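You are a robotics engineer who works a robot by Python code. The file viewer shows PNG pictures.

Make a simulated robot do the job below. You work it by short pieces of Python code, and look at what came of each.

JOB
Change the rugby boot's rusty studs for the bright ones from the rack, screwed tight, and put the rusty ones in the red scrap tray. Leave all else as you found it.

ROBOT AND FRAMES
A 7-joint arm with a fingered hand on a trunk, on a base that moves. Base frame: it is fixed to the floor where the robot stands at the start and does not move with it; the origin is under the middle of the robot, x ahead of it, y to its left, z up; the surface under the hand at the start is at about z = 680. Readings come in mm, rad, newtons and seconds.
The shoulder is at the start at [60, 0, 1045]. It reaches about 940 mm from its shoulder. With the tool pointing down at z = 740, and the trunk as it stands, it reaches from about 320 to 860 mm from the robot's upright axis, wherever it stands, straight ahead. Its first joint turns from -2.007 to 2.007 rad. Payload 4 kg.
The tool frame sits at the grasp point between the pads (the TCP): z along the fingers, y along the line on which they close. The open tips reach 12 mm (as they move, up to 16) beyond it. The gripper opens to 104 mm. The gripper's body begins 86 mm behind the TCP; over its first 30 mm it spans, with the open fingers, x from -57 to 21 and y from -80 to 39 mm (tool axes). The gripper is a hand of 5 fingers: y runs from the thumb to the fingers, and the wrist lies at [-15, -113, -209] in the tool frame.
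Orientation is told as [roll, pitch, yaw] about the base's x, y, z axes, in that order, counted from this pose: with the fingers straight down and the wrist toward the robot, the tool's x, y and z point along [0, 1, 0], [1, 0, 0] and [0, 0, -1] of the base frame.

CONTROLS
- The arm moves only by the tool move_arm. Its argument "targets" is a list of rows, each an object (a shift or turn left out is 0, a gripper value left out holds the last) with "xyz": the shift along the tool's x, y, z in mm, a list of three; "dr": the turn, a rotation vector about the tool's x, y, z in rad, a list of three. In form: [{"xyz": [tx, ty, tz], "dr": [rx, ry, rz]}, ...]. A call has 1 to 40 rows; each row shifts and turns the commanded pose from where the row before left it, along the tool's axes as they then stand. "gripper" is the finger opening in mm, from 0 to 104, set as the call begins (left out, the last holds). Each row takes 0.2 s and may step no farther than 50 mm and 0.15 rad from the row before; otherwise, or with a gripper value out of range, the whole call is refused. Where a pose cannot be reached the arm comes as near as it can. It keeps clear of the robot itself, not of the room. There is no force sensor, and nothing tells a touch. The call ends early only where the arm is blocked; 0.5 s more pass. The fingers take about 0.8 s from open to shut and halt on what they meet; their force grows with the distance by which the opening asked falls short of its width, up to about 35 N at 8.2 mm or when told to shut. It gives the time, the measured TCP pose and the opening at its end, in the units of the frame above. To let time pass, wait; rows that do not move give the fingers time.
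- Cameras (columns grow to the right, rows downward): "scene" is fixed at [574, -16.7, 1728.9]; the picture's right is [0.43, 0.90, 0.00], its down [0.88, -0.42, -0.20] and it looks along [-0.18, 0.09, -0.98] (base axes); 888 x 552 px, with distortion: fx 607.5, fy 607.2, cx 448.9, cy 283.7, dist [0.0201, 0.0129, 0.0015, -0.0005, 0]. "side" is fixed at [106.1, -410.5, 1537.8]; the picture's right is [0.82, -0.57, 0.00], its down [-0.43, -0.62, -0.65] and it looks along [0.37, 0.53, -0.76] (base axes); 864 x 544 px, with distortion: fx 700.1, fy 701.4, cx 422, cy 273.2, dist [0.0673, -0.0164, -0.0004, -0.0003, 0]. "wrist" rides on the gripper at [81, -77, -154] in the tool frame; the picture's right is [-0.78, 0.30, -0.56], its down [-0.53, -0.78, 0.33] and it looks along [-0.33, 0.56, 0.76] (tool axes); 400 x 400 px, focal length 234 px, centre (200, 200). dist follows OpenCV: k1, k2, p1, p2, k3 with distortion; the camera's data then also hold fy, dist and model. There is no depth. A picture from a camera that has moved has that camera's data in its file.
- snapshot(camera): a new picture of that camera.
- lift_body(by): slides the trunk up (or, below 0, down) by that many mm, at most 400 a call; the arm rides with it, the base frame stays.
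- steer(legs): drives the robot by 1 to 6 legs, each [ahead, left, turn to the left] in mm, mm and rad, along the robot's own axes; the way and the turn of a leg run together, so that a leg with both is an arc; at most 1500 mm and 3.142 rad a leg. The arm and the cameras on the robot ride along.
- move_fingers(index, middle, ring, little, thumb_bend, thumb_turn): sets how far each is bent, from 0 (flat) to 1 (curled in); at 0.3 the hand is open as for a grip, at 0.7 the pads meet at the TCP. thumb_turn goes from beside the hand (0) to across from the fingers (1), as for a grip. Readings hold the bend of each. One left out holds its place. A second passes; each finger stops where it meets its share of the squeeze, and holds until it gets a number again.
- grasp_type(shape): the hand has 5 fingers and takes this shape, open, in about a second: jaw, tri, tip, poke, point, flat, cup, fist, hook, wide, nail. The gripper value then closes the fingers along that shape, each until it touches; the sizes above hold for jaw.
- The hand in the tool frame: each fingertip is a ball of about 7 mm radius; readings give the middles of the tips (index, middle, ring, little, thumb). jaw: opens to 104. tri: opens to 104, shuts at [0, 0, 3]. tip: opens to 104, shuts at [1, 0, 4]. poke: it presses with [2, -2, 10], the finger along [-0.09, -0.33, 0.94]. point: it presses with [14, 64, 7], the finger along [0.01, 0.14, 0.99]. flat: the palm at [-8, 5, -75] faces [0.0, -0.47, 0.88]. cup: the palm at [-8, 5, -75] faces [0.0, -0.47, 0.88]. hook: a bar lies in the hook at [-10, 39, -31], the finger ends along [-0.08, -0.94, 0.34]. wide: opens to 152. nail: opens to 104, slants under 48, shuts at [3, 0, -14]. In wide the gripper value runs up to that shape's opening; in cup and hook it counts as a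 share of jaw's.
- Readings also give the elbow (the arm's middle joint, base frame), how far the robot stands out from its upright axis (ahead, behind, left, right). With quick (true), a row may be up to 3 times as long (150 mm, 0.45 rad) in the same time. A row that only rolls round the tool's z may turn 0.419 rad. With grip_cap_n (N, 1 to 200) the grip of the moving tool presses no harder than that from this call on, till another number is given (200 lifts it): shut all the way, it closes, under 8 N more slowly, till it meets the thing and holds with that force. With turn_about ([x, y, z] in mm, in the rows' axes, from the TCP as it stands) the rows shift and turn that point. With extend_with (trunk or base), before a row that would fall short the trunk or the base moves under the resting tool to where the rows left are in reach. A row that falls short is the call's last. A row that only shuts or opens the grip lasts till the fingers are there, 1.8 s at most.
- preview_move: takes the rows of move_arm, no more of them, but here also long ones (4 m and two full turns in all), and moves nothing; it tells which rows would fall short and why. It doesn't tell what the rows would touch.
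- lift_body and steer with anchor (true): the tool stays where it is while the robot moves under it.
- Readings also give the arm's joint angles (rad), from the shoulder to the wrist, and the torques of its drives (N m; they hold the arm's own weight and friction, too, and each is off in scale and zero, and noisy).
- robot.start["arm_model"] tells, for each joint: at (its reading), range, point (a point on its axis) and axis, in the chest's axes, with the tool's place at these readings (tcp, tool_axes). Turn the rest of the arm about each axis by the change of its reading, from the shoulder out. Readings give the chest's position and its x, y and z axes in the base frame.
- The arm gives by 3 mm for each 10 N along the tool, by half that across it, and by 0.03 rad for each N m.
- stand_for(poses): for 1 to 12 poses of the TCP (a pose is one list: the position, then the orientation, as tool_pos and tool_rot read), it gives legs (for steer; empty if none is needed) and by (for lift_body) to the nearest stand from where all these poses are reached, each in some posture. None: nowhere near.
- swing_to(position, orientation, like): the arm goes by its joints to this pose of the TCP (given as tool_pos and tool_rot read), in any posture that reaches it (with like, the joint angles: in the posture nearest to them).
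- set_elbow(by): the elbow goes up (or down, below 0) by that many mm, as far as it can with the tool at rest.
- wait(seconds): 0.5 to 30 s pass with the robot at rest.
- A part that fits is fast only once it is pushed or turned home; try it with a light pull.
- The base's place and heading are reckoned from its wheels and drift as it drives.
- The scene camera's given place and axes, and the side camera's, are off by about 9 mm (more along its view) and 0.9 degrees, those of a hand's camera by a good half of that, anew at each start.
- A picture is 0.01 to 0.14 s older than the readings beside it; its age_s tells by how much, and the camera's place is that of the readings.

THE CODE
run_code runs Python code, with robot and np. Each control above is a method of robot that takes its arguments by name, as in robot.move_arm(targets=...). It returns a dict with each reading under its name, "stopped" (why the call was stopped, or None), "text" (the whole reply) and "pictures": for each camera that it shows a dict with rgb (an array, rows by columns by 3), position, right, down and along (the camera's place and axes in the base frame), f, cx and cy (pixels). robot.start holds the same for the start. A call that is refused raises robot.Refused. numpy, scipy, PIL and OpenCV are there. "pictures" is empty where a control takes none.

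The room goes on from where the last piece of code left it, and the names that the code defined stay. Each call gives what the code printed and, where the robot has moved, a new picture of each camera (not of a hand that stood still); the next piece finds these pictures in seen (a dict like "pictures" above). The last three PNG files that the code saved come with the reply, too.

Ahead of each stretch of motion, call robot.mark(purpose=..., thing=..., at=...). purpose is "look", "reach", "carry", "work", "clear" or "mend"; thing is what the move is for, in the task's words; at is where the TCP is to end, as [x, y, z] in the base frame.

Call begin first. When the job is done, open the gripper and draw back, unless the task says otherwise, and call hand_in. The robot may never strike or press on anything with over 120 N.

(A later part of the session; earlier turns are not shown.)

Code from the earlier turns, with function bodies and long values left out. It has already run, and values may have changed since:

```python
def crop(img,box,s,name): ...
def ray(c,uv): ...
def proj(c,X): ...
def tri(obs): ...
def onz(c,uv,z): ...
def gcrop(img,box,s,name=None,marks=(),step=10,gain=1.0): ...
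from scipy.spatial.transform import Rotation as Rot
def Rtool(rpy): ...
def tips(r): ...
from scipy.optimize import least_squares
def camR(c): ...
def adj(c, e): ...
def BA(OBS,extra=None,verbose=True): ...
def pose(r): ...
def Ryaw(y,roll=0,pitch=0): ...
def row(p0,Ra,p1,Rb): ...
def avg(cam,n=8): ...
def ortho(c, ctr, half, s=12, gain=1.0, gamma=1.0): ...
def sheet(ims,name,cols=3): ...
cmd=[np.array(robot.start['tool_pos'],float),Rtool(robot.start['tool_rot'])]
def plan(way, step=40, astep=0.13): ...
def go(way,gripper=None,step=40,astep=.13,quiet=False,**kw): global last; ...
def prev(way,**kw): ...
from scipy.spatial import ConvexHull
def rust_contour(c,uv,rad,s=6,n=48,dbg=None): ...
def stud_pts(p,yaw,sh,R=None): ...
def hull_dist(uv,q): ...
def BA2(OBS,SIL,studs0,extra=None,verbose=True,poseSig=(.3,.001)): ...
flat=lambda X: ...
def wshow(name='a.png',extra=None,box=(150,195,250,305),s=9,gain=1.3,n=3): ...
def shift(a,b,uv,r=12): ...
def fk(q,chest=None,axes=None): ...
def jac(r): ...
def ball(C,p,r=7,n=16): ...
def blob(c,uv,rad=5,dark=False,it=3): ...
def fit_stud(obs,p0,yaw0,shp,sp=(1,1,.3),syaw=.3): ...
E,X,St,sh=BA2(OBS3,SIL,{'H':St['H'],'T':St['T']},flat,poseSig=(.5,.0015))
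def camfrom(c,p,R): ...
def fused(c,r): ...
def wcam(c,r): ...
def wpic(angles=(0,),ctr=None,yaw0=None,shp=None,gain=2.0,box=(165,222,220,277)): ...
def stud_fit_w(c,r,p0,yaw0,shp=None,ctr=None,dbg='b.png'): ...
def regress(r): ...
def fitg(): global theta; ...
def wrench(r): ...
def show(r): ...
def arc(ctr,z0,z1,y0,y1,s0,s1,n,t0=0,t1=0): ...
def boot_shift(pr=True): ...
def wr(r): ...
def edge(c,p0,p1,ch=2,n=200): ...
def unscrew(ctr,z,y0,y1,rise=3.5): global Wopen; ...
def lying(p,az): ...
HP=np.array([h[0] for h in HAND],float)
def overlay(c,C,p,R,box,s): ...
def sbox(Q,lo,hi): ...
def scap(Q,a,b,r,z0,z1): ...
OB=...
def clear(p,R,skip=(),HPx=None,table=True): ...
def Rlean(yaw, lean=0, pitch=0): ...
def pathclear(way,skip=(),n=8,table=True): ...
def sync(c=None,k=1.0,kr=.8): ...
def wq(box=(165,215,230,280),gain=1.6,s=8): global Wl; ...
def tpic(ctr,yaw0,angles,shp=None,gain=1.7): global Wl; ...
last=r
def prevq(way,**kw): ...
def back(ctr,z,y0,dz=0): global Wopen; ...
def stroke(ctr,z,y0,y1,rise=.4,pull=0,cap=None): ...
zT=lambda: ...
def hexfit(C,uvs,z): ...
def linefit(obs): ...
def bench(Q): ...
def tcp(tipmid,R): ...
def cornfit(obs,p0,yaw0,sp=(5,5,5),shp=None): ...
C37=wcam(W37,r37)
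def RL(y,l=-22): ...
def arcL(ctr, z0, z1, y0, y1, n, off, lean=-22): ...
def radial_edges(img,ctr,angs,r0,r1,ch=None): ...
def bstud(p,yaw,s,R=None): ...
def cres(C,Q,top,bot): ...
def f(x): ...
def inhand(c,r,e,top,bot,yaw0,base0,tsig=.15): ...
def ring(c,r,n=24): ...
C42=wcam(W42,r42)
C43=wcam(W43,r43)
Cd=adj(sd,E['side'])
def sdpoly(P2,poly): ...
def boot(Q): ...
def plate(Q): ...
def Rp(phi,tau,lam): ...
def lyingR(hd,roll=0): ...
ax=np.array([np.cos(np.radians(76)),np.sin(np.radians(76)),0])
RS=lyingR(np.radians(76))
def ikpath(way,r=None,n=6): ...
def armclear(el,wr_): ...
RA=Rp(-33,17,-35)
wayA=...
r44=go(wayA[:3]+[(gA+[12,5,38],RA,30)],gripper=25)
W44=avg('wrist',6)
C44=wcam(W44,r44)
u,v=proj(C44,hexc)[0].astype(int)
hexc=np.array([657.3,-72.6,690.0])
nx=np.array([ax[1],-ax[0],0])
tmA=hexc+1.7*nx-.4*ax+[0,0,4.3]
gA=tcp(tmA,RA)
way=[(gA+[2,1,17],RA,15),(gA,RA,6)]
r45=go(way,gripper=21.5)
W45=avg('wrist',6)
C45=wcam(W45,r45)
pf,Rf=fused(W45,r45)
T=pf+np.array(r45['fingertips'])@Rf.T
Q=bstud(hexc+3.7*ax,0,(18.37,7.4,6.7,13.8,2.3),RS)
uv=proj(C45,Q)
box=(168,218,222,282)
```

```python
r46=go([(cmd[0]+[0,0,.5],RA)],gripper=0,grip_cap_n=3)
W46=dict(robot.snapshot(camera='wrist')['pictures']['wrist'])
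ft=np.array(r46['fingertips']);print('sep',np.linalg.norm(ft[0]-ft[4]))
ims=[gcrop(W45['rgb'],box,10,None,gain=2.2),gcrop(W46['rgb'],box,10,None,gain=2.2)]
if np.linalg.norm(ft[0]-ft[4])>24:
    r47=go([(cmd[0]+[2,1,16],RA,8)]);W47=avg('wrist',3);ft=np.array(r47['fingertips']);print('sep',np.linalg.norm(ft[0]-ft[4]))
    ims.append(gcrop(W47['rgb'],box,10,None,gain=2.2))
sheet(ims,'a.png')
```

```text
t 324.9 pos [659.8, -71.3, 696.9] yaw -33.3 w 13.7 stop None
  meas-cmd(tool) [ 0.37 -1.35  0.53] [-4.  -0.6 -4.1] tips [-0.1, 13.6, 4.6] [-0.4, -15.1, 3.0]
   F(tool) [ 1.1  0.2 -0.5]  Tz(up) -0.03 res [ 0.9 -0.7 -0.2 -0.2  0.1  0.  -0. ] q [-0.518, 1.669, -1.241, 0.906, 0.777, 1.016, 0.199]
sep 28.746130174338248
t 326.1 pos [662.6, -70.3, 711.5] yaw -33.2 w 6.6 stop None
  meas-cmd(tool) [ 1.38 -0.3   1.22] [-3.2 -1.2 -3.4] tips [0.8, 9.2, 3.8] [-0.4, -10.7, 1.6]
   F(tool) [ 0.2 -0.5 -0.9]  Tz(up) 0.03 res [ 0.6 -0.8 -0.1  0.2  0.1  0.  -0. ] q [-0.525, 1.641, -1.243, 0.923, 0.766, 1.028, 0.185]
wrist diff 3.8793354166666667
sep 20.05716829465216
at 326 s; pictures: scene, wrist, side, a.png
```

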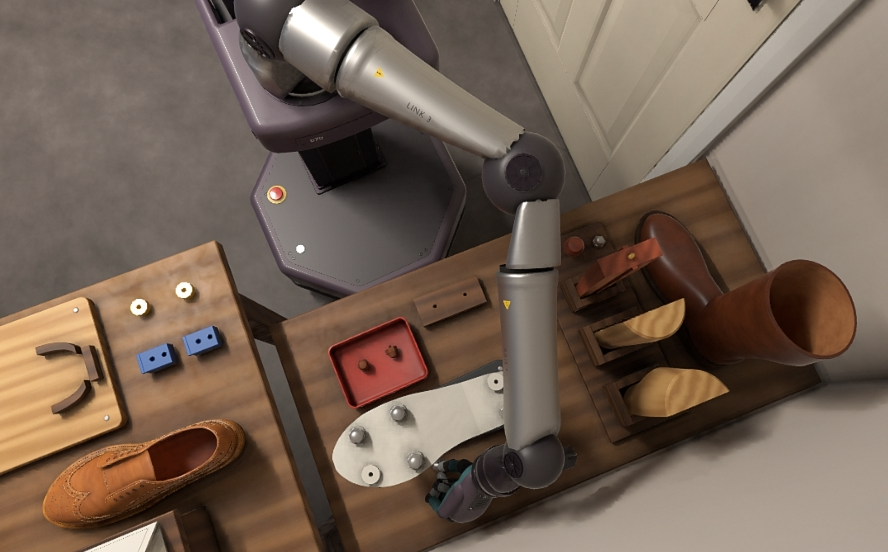

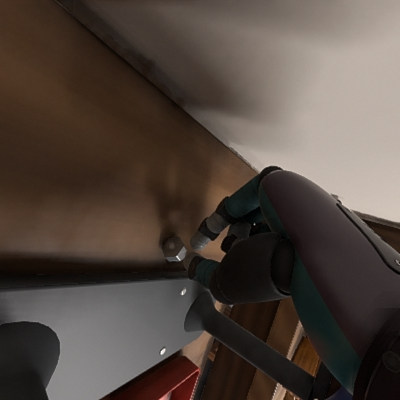

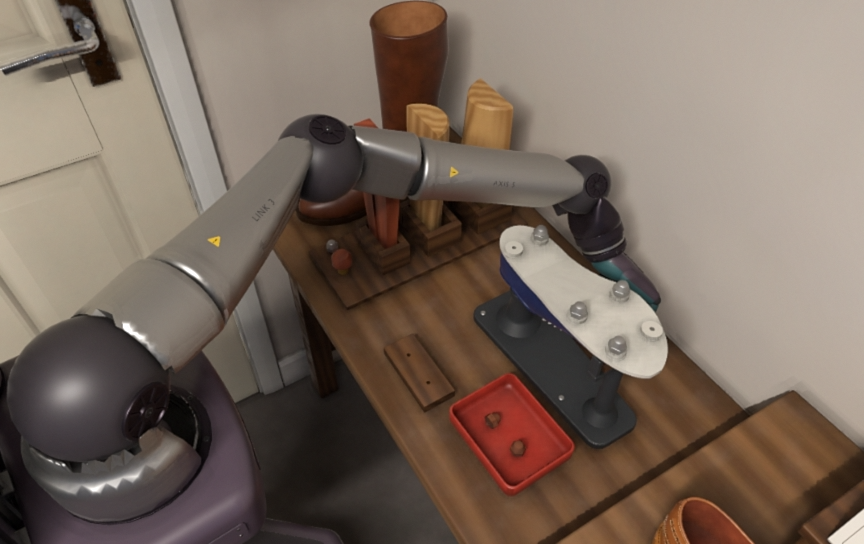

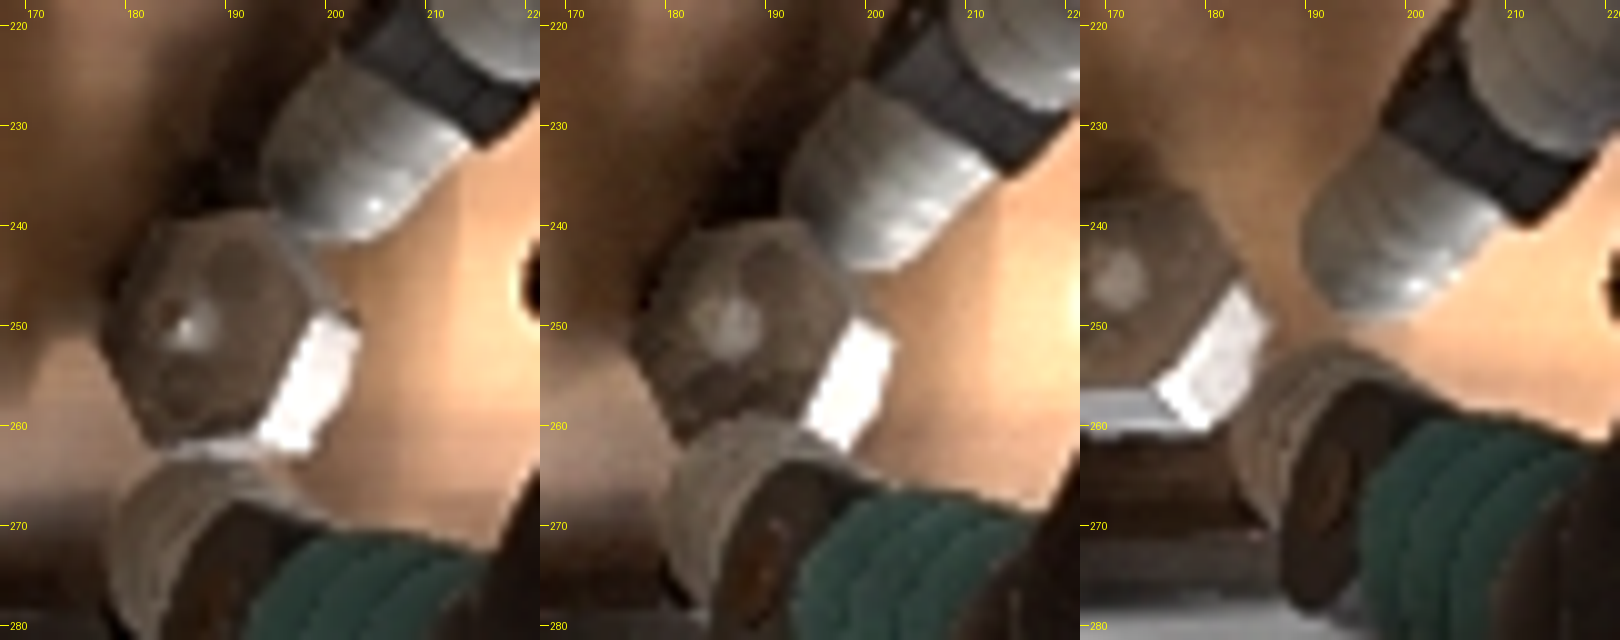

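```python
W47=avg('wrist',8);C47=wcam(W47,r47);sc=avg('scene',10);Cs=adj(sc,E['scene'])
ims=[]
for C in (C47,Cs):
    uv=proj(C,Q);u,v=proj(C,hexc)[0].astype(int);hw=20 if C is C47 else 12;s_=18 if C is C47 else 30
    ims+= [gcrop(C['rgb'],(u-hw,v-hw,u+hw,v+hw),s_,None,gain=2.3,step=5),gcrop(C['rgb'],(u-hw,v-hw,u+hw,v+hw),s_,None,uv[:12],gain=2.3,step=5)]
sheet(ims,'a.png',2)
print(last['fingertips'])
```

```text
wrist diff 4.813754166666667
scene diff 0.7965961885798842
[[0.8, 9.2, 3.8], [-8.9, -3.4, -48.2], [-24.0, -6.2, -56.5], [-36.5, -7.7, -63.3], [-0.4, -10.7, 1.6]]
at 326 s; pictures: a.png
```

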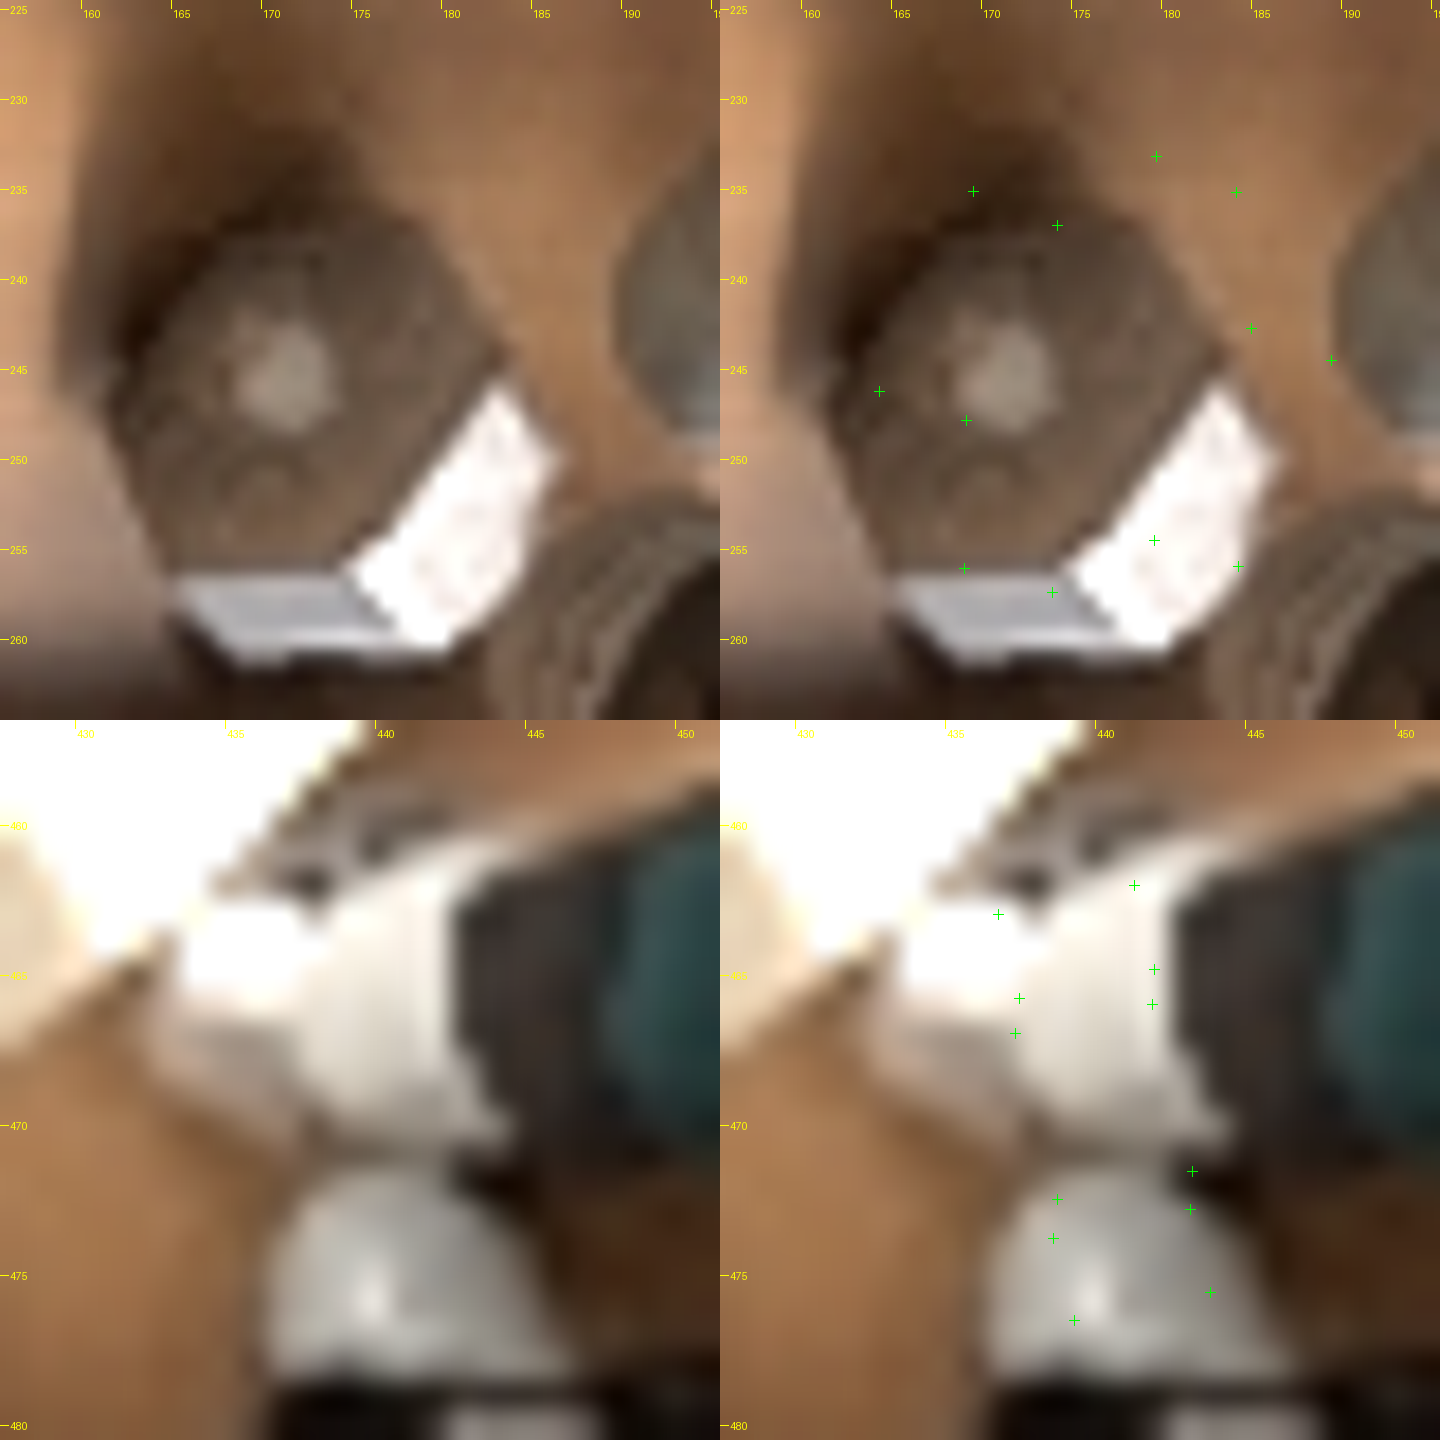

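```python
def lyfit(C,bot,top,c0,hd0,zc=690.0,extra=None):
    def f(x):
        a=np.array([np.cos(x[3]),np.sin(x[3]),0]);Q=bstud(x[:3]+3.7*a,0,(18.37,7.4,6.7,13.8,2.3),lyingR(x[3]))
        return np.r_[cres(C,Q,top,bot),(x[2]-zc)/.3]
    s=min((least_squares(f,np.r_[c0,np.radians(hd0+d)]) for d in (-15,0,15)),key=lambda s:s.cost);print(s.x[:3].round(2),np.degrees(s.x[3]).round(1),np.sqrt(np.mean(s.fun**2)).round(2));return s.x
x=lyfit(C47,[(161.3,247.3),(164.8,256.4),(174.4,256.2),(183.3,245.3),(178.8,236.6),(168.5,237.5)],[(168.5,261),(178.5,260.5),(186.6,250)],hexc+[-4,0,0],95)
x45=lyfit(C45,[(177.3,250.5),(182.3,262),(193,260.7),(199.3,248.5),(193.8,238.3),(183,239.5)],[(203.5,250),(198.3,263)],hexc,76)
```

```text
[654.47 -69.37 689.98] 56.2 0.53
[656.99 -73.17 690.  ] 72.5 0.42
at 326 s; pictures: none, as the robot has not moved
```

```python
hexc=np.array([654.3,-69.5,690.0]);hd=np.radians(56.2);ax=np.array([np.cos(hd),np.sin(hd),0]);nx=np.array([ax[1],-ax[0],0]);RS=lyingR(hd)
pf,Rf=fused(W47,r47);print(pf-cmd[0])
tmA=hexc+1.4*nx-.3*ax+[0,0,3.9];gA=tcp(tmA,RA)-.5*(pf-cmd[0])
print(clear(gA,RA));print([armclear(el,w_) for q,el,w_ in ikpath([(gA,RA)])])
r48=go([(gA+[0,0,15],RA,3),(gA,RA,6)],gripper=23)
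W48=avg('wrist',6);C48=wcam(W48,r48);pf,Rf=fused(W48,r48);T=pf+np.array(r48['fingertips'])@Rf.T;print('tipmid',(T[0]+T[4])/2,tmA,T[0],T[4])
Q=bstud(hexc+3.7*ax,0,(18.37,7.4,6.7,13.8,2.3),RS);uv=proj(C48,Q)
sheet([gcrop(W48['rgb'],box,12,None,gain=2.2),gcrop(W48['rgb'],box,12,None,np.vstack([uv[:12],proj(C48,ball(C48,T[0])),proj(C48,ball(C48,T[4]))]),gain=2.2)],'a.png')
```

```text
[-0.66  0.66 -0.95]
[('plate', (3.7, 22)), ('studs', (12.2, 20)), ('boot', (12.8, 25))]
[[(5.7, 'studs'), (24.3, 'boot')]]
t 327.7 pos [656.8, -69.3, 697.7] yaw -33.1 w 21.9 stop None
  meas-cmd(tool) [-0.66 -1.24 -0.35] [-4.2  0.7 -0.8] tips [-0.3, 17.3, 3.9] [-0.1, -19.8, 2.5]
   F(tool) [2.  0.1 0.7]  Tz(up) -0.01 res [-0.1 -0.  -0.4  0.5  0.1 -0.  -0. ] q [-0.532, 1.662, -1.229, 0.929, 0.768, 1.005, 0.199]
wrist diff 10.088572916666667
tipmid [654.91 -69.21 695.54] [655.3  -70.53 693.9 ] [669.38 -79.24 689.66] [640.44 -59.19 701.43]
at 328 s; pictures: scene, wrist, side, a.png
```

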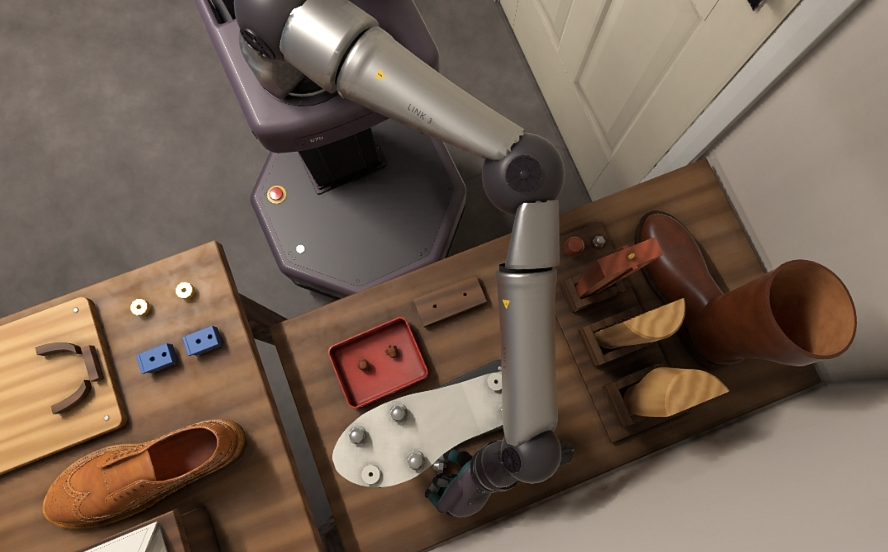

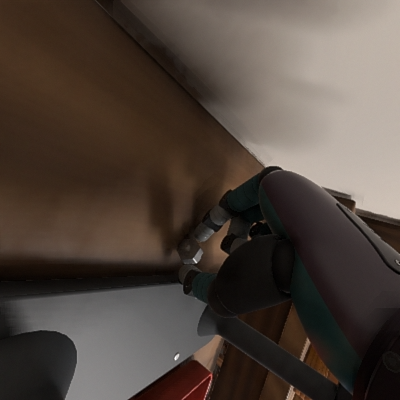

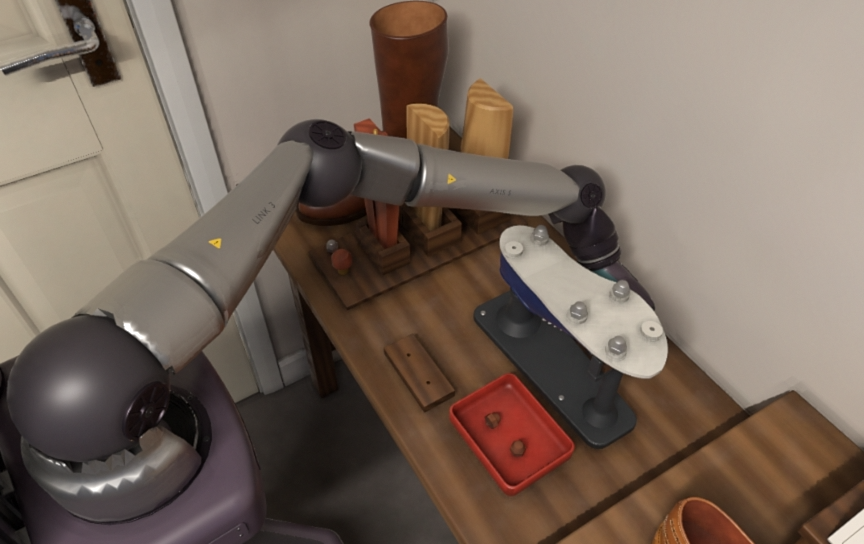

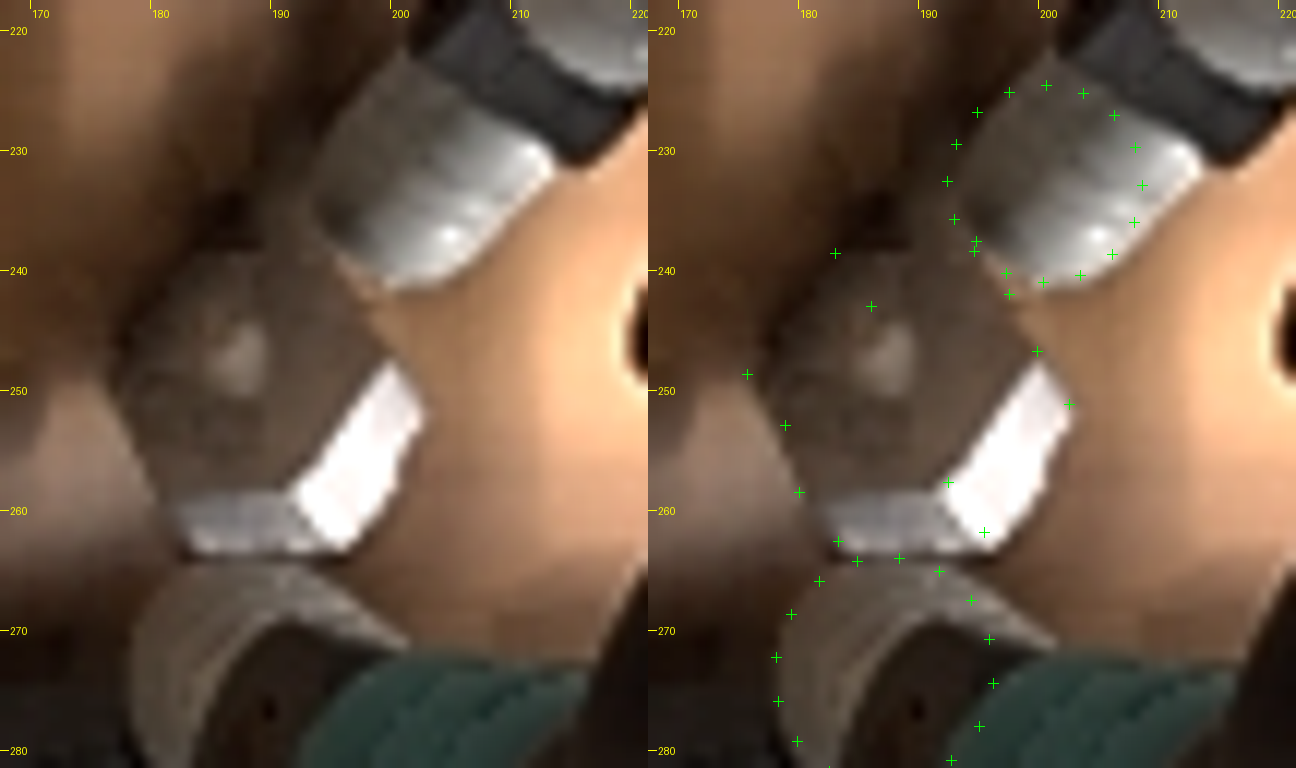

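```python
g2=cmd[0]+[0.1,-.7,-1.8]
go([(g2,RA)],quiet=True)
r49=go([(g2,RA)],gripper=0,grip_cap_n=4)
W49=avg('wrist',3);ft=np.array(r49['fingertips']);print('sep',np.linalg.norm(ft[0]-ft[4]),r49['bend'])
pf,Rf=fused(W49,r49);T=pf+ft@Rf.T;print(T[0],T[4])
sheet([gcrop(W48['rgb'],box,12,None,gain=2.2),gcrop(W49['rgb'],box,12,None,gain=2.2)],'a.png')
```

```text
t 329.9 pos [656.9, -69.3, 695.9] yaw -33.1 w 11.4 stop None
  meas-cmd(tool) [-0.12 -1.61 -0.6 ] [-5.3 -0.9 -0.8] tips [0.9, 13.7, 3.6] [-0.3, -16.1, 3.8]
   F(tool) [3.1 1.  2.8]  Tz(up) -0.02 res [ 0.5 -0.3 -0.4  0.   0.1  0.  -0. ] q [-0.531, 1.663, -1.229, 0.925, 0.766, 1.005, 0.202]
wrist diff 8.70118125
sep 29.824821877087548 [0.64, 0.96, 0.99, 0.99, 0.64, 1.0]
[666.73 -76.98 688.48] [642.36 -62.38 697.59]
at 330 s; pictures: scene, wrist, side, a.png
```

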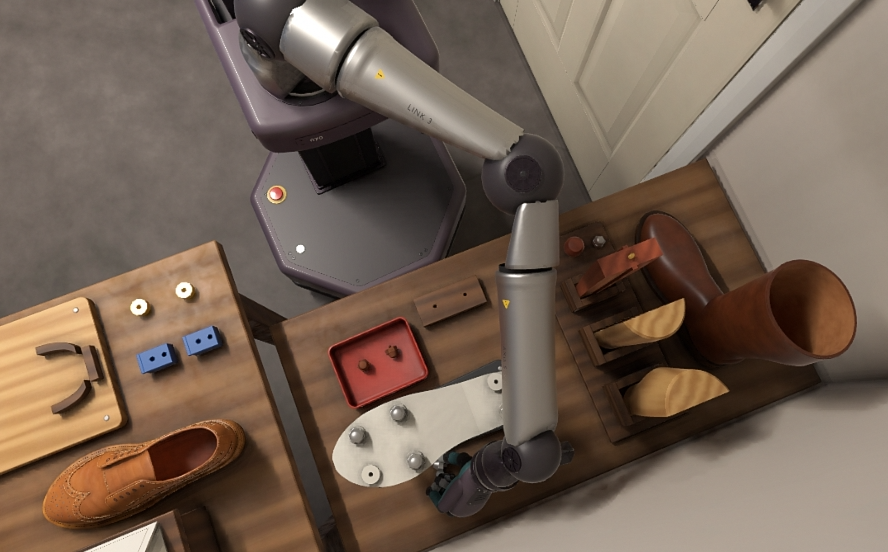

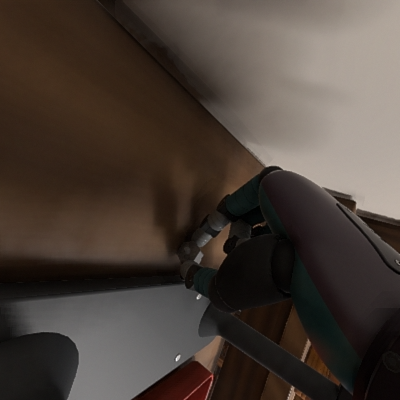

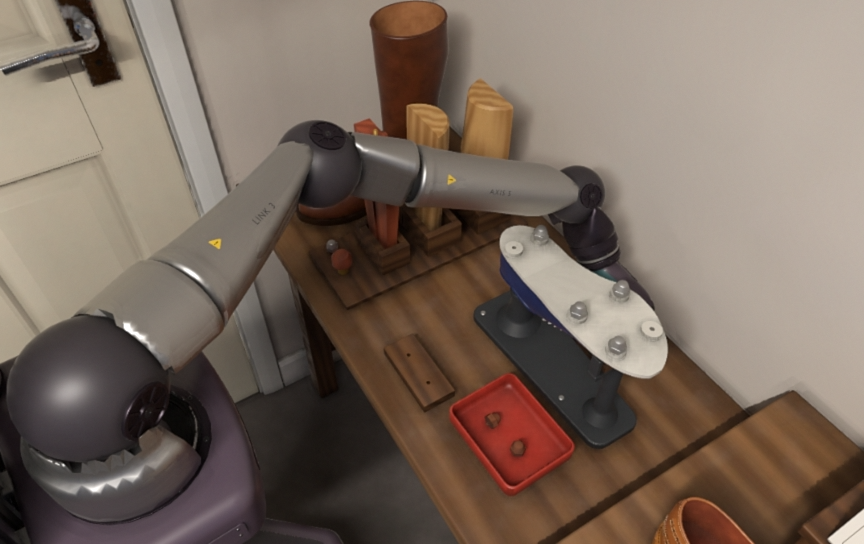

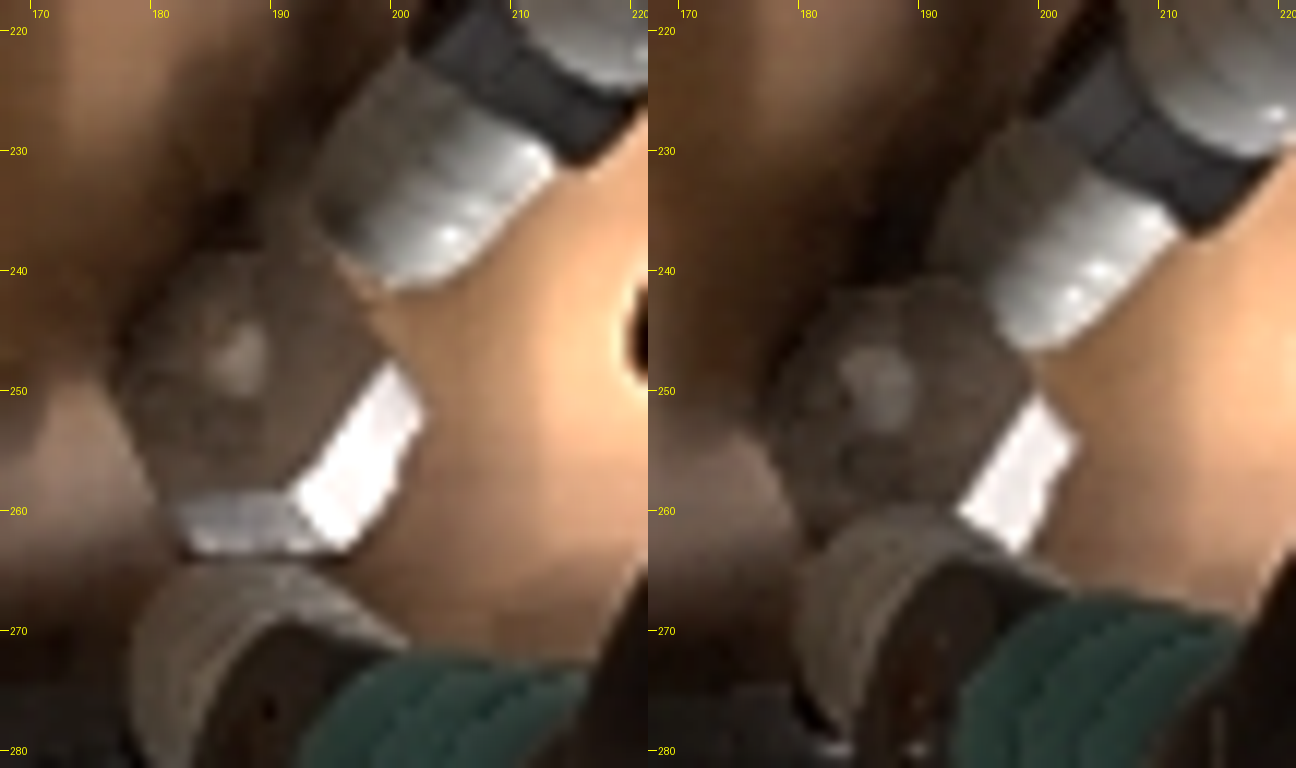

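```python
r50=go([(cmd[0]+[0,0,4],RA,2),(cmd[0]+[2,1,12],RA,4.2)])
W50=avg('wrist',3);ft=np.array(r50['fingertips']);print('sep',np.linalg.norm(ft[0]-ft[4]),r50['bend'])
sheet([gcrop(W49['rgb'],box,12,None,gain=2.2),gcrop(W50['rgb'],box,12,None,gain=2.2)],'a.png')
```

```text
t 331.3 pos [660.3, -69.8, 707.7] yaw -33.1 w 7.2 stop None
  meas-cmd(tool) [-0.74  0.36 -0.63] [-4.2  0.7 -0.8] tips [0.8, 6.5, 3.0] [0.9, -8.1, 1.9]
   F(tool) [ 0.  -0.4 -1.1]  Tz(up) -0.01 res [ 0.9 -0.7 -0.3 -0.1  0.2  0.  -0. ] q [-0.534, 1.63, -1.234, 0.939, 0.757, 1.021, 0.183]
wrist diff 4.20345625
sep 14.641721210294914 [0.7, 0.97, 0.99, 1.0, 0.66, 1.0]
at 332 s; pictures: scene, wrist, side, a.png
```

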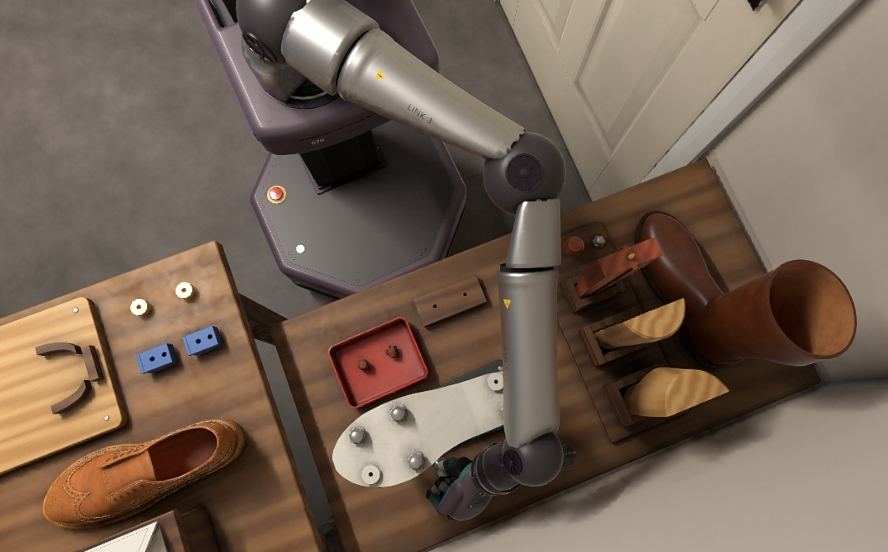

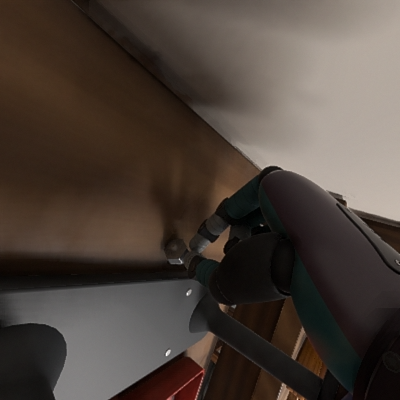

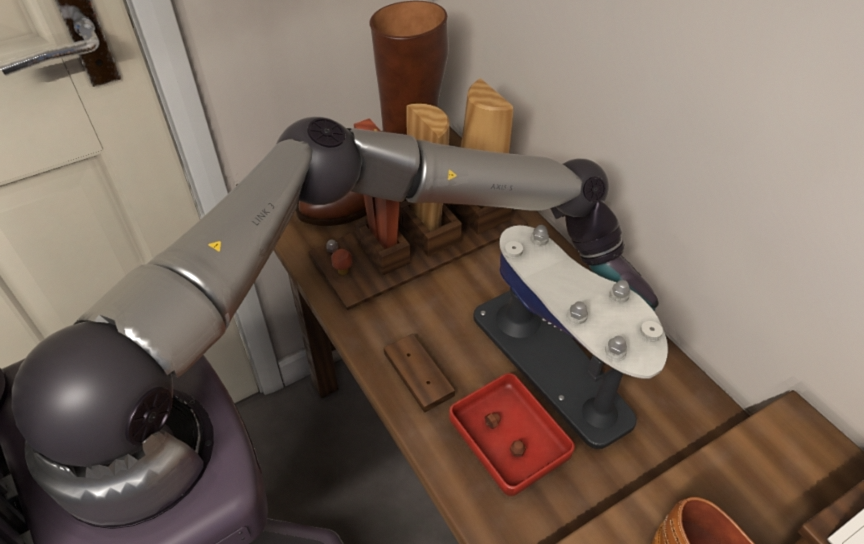

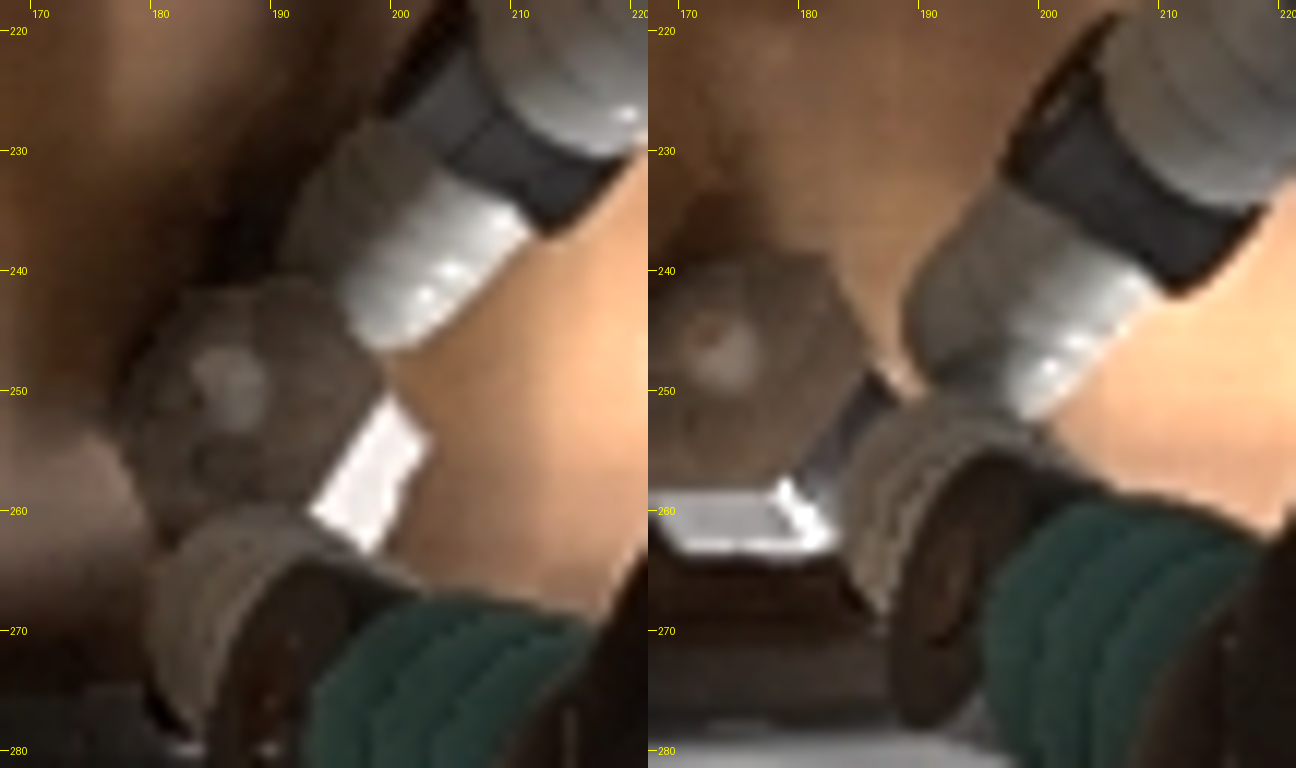

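```python
W50=avg('wrist',8);C50=wcam(W50,r50)
gcrop(W50['rgb'],(158,232,198,272),22,'a.png',gain=2.4,step=2)
print([onz(C50,uv,690.5).round(1) for uv in [(100,287),(150,283),(180,281)]])
gcrop(W50['rgb'],(90,230,230,330),7,'b.png',gain=2.4,step=10)
```

```text
wrist diff 1.2120979166666668
[array([632.7,  -2.1, 690.5]), array([627.6, -46.3, 690.5]), array([622.6, -85.8, 690.5])]
at 332 s; pictures: a.png, b.png
```

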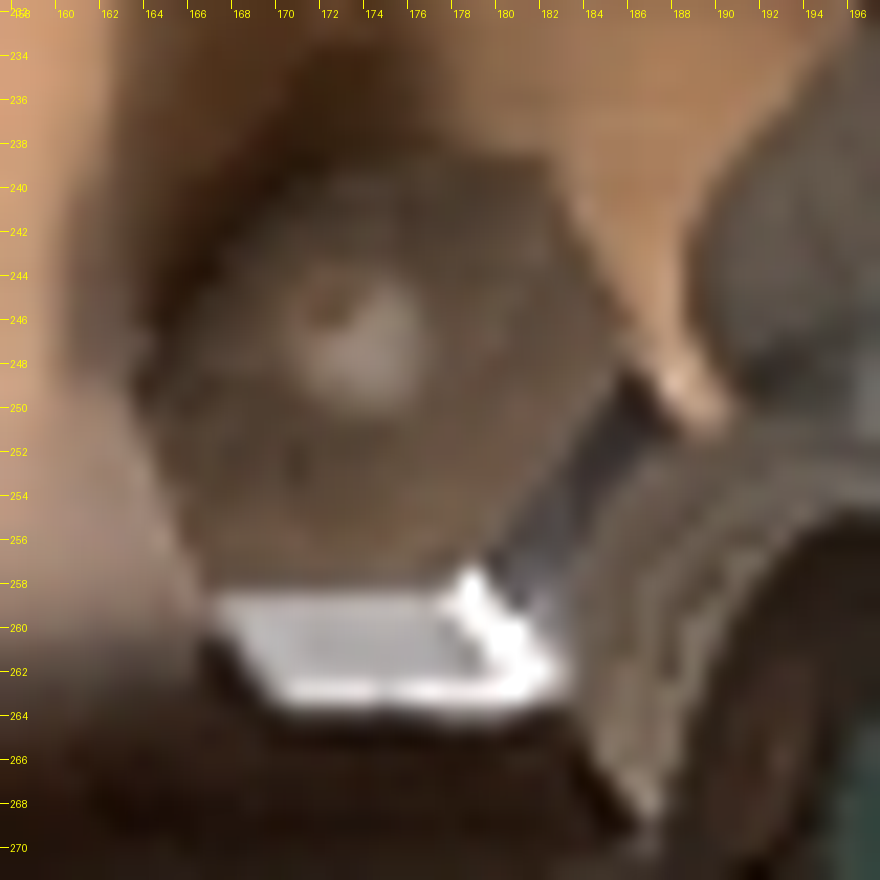

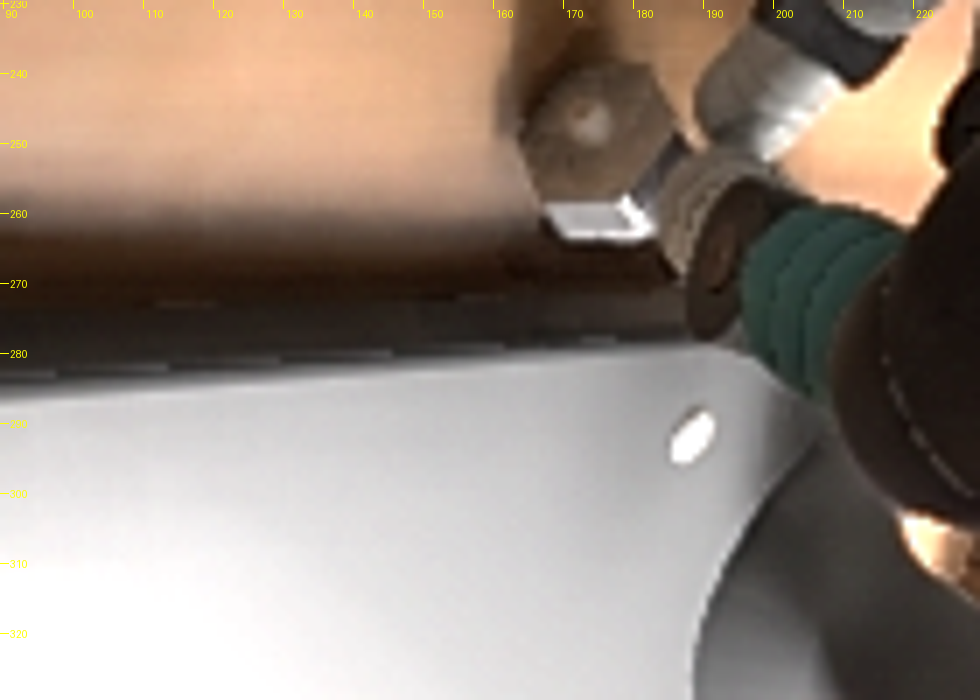

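```python
x=lyfit(C50,[(163.3,249),(166.8,258.5),(178,258),(186,247.7),(182.3,238.5),(170.7,239.3)],[(170.3,263.8),(182,263.3)],hexc,56)
print('bottom',[onz(C50,uv,680.7).round(1) for uv in [(100,273.7),(130,272.8),(160,272),(180,271.5)]])
for z in (686,688,690.5): print(z,[onz(C50,uv,z).round(1) for uv in [(100,284.3),(130,282),(160,280),(180,279)]])
print(tri([(C50,(188.5,291.8)),(C43,(133,217)),(C42,(39.5,281))]),tri([(C37,(117,75)),(Cd,(561,397.5))]))
```

```text
[652.59 -67.32 690.  ] 54.1 0.38
bottom [array([636.1,  -6.9, 680.7]), array([633.3, -32.5, 680.7]), array([629.3, -66.4, 680.7]), array([625.9, -95.8, 680.7])]
686 [array([631.7,  -5. , 686. ]), array([629. , -29.9, 686. ]), array([625.1, -62.9, 686. ]), array([621.4, -91.6, 686. ])]
688 [array([633. ,  -3.5, 688. ]), array([630.3, -27.9, 688. ]), array([626.5, -60.4, 688. ]), array([622.9, -88.6, 688. ])]
690.5 [array([634.6,  -1.5, 690.5]), array([632. , -25.4, 690.5]), array([628.3, -57.2, 690.5]), array([624.7, -84.8, 690.5])]
(array([612.52, -96.81, 696.1 ]), [0.2, 0.4, 0.3]) (array([548.32, -95.53, 699.5 ]), [0.7, 0.7])
at 332 s; pictures: none, as the robot has not moved
```

```python
hexc=np.array([652.4,-67.4,690.0]);hd=np.radians(54.1);ax=np.array([np.cos(hd),np.sin(hd),0]);nx=np.array([ax[1],-ax[0],0]);RS=lyingR(hd)
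res=[]
for dx in (12,18,24):
    for phi in (-36,-42):
        for lam in (-25,-30,-35,-40,-45):
            R=Rp(phi,6,lam);g=tcp(hexc+[dx,-dx*.4,.3],R);c=clear(g,R);q,el,w_=ikpath([(g,R)],n=3)[0]
            c=[k for k in c if k[0]!='plate' or k[1][1]!=22]
            a=armclear(el,w_)[0];res.append((min(c[0][1][0],a[0]+5),dx,phi,lam,c[:2],a))
res.sort(key=lambda t:-t[0])
for x in res[:12]: print(x)
```

```text
(10.0, 12, -42, -40, [('table', (15.7, 2)), ('boot', (15.8, 20))], (5.0, 'studs'))
(9.5, 24, -42, -40, [('table', (15.7, 2)), ('wall', (16.5, 27))], (4.5, 'studs'))
(9.4, 18, -42, -40, [('table', (15.7, 2)), ('boot', (21.8, 20))], (4.4, 'studs'))
(8.6, 12, -42, -45, [('table', (13.4, 2)), ('boot', (24.5, 20))], (3.6, 'boot'))
(8.4, 24, -42, -45, [('table', (13.4, 2)), ('wall', (14.0, 27))], (3.4, 'boot'))
(8.2, 18, -42, -45, [('table', (13.4, 2)), ('wall', (20.2, 27))], (3.2, 'boot'))
(7.2, 18, -36, -45, [('table', (13.4, 2)), ('boot', (15.3, 20))], (2.2, 'boot'))
(7.2, 24, -36, -45, [('table', (13.4, 2)), ('wall', (20.1, 4))], (2.2, 'boot'))
(6.4, 12, -36, -45, [('boot', (10.0, 20)), ('table', (13.4, 2))], (1.4, 'boot'))
(6.3, 18, -36, -40, [('boot', (7.7, 20)), ('studs', (9.8, 20))], (1.3, 'studs'))
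(6.2, 24, -36, -40, [('boot', (13.8, 20)), ('studs', (14.9, 21))], (1.2, 'studs'))
(4.8, 18, -42, -35, [('studs', (13.0, 21)), ('boot', (14.0, 20))], (-0.2, 'studs'))
at 332 s; pictures: none, as the robot has not moved
```

```python
RA=Rp(-35,17,-37)
tmA=hexc+1.0*nx-.3*ax+[0,0,3.6];gA=tcp(tmA,RA)+[.3,-.5,-.5]
RB=Rp(-41,6.5,-40);tmB=hexc+[16,-6,.6];gB=tcp(tmB,RB)+[.3,-.5,-.5]
mid=(tcp(hexc+[10,-4,3.4],Rp(-38,15,-39))+[.3,-.5,-.5],Rp(-38,15,-39),4,.04)
pathclear([(gA,RA),mid,(gB,RB)]);print([armclear(el,w_) for q,el,w_ in ikpath([(gA,RA),mid,(gB,RB)])])
go([(gA+[0,0,13],RA,3),(gA,RA,5)],gripper=23,quiet=True)
r=go([(gA,RA)],gripper=0,grip_cap_n=4)
Wa=dict(robot.snapshot(camera='wrist')['pictures']['wrist'])
ft=np.array(r['fingertips']);sep=np.linalg.norm(ft[0]-ft[4]);print('sep',sep)
ims=[gcrop(Wa['rgb'],box,12,None,gain=2.2)]
if 26<sep<34:
    r51=go([mid,(gB,RB,3,.04)])
    W51=avg('wrist',4);ft=np.array(r51['fingertips']);print('sep',np.linalg.norm(ft[0]-ft[4]))
    pf,Rf=fused(W51,r51);T=pf+ft@Rf.T;print(T[0],T[4])
    ims.append(gcrop(W51['rgb'],box,12,None,gain=2.2))
sheet(ims,'a.png')
```

```text
seg [656. -67. 695.] (np.float64(1.0), ('plate', (1.5, 22)))
  seg [665. -71. 695.] (np.float64(0.12), ('plate', (2.1, 22)))
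  seg [671. -72. 692.] (np.float64(0.12), ('plate', (9.1, 22)))
[[(5.5, 'studs'), (21.4, 'boot')], [(6.0, 'studs'), (21.9, 'boot')], [(3.8, 'studs'), (7.6, 'boot')]]
t 334.0 pos [654.8, -67.9, 696.4] yaw -34.9 w 14.7 stop None
  meas-cmd(tool) [-1.21 -0.67 -0.21] [-1.1 -6.2  1.1] tips [-0.3, 13.8, 4.4] [-0.3, -16.1, 2.3]
   F(tool) [ 1.8 -0.2  0. ]  Tz(up) -0.04 res [ 0.6 -0.4 -0.3 -0.1  0.1  0.  -0. ] q [-0.534, 1.662, -1.241, 0.908, 0.738, 1.047, 0.234]
sep 29.97365509910328
t 336.0 pos [670.5, -72.7, 695.1] yaw -41.1 w 13.3 stop None
  meas-cmd(tool) [-2.04 -0.39 -1.8 ] [-2.3 -1.3 -1.3] tips [0.9, 12.6, 4.2] [-2.8, -15.9, 2.9]
   F(tool) [5.5 3.6 3.5]  Tz(up) -0.03 res [-0.1 -0.  -0.5  0.5  0.1 -0.  -0. ] q [-0.531, 1.752, -1.346, 0.798, 0.668, 1.108, 0.497]
wrist diff 1.6009145833333334
sep 28.76855922704507
[678.79 -81.91 689.5 ] [656.41 -65.05 696.  ]
at 336 s; pictures: scene, wrist, side, a.png
```

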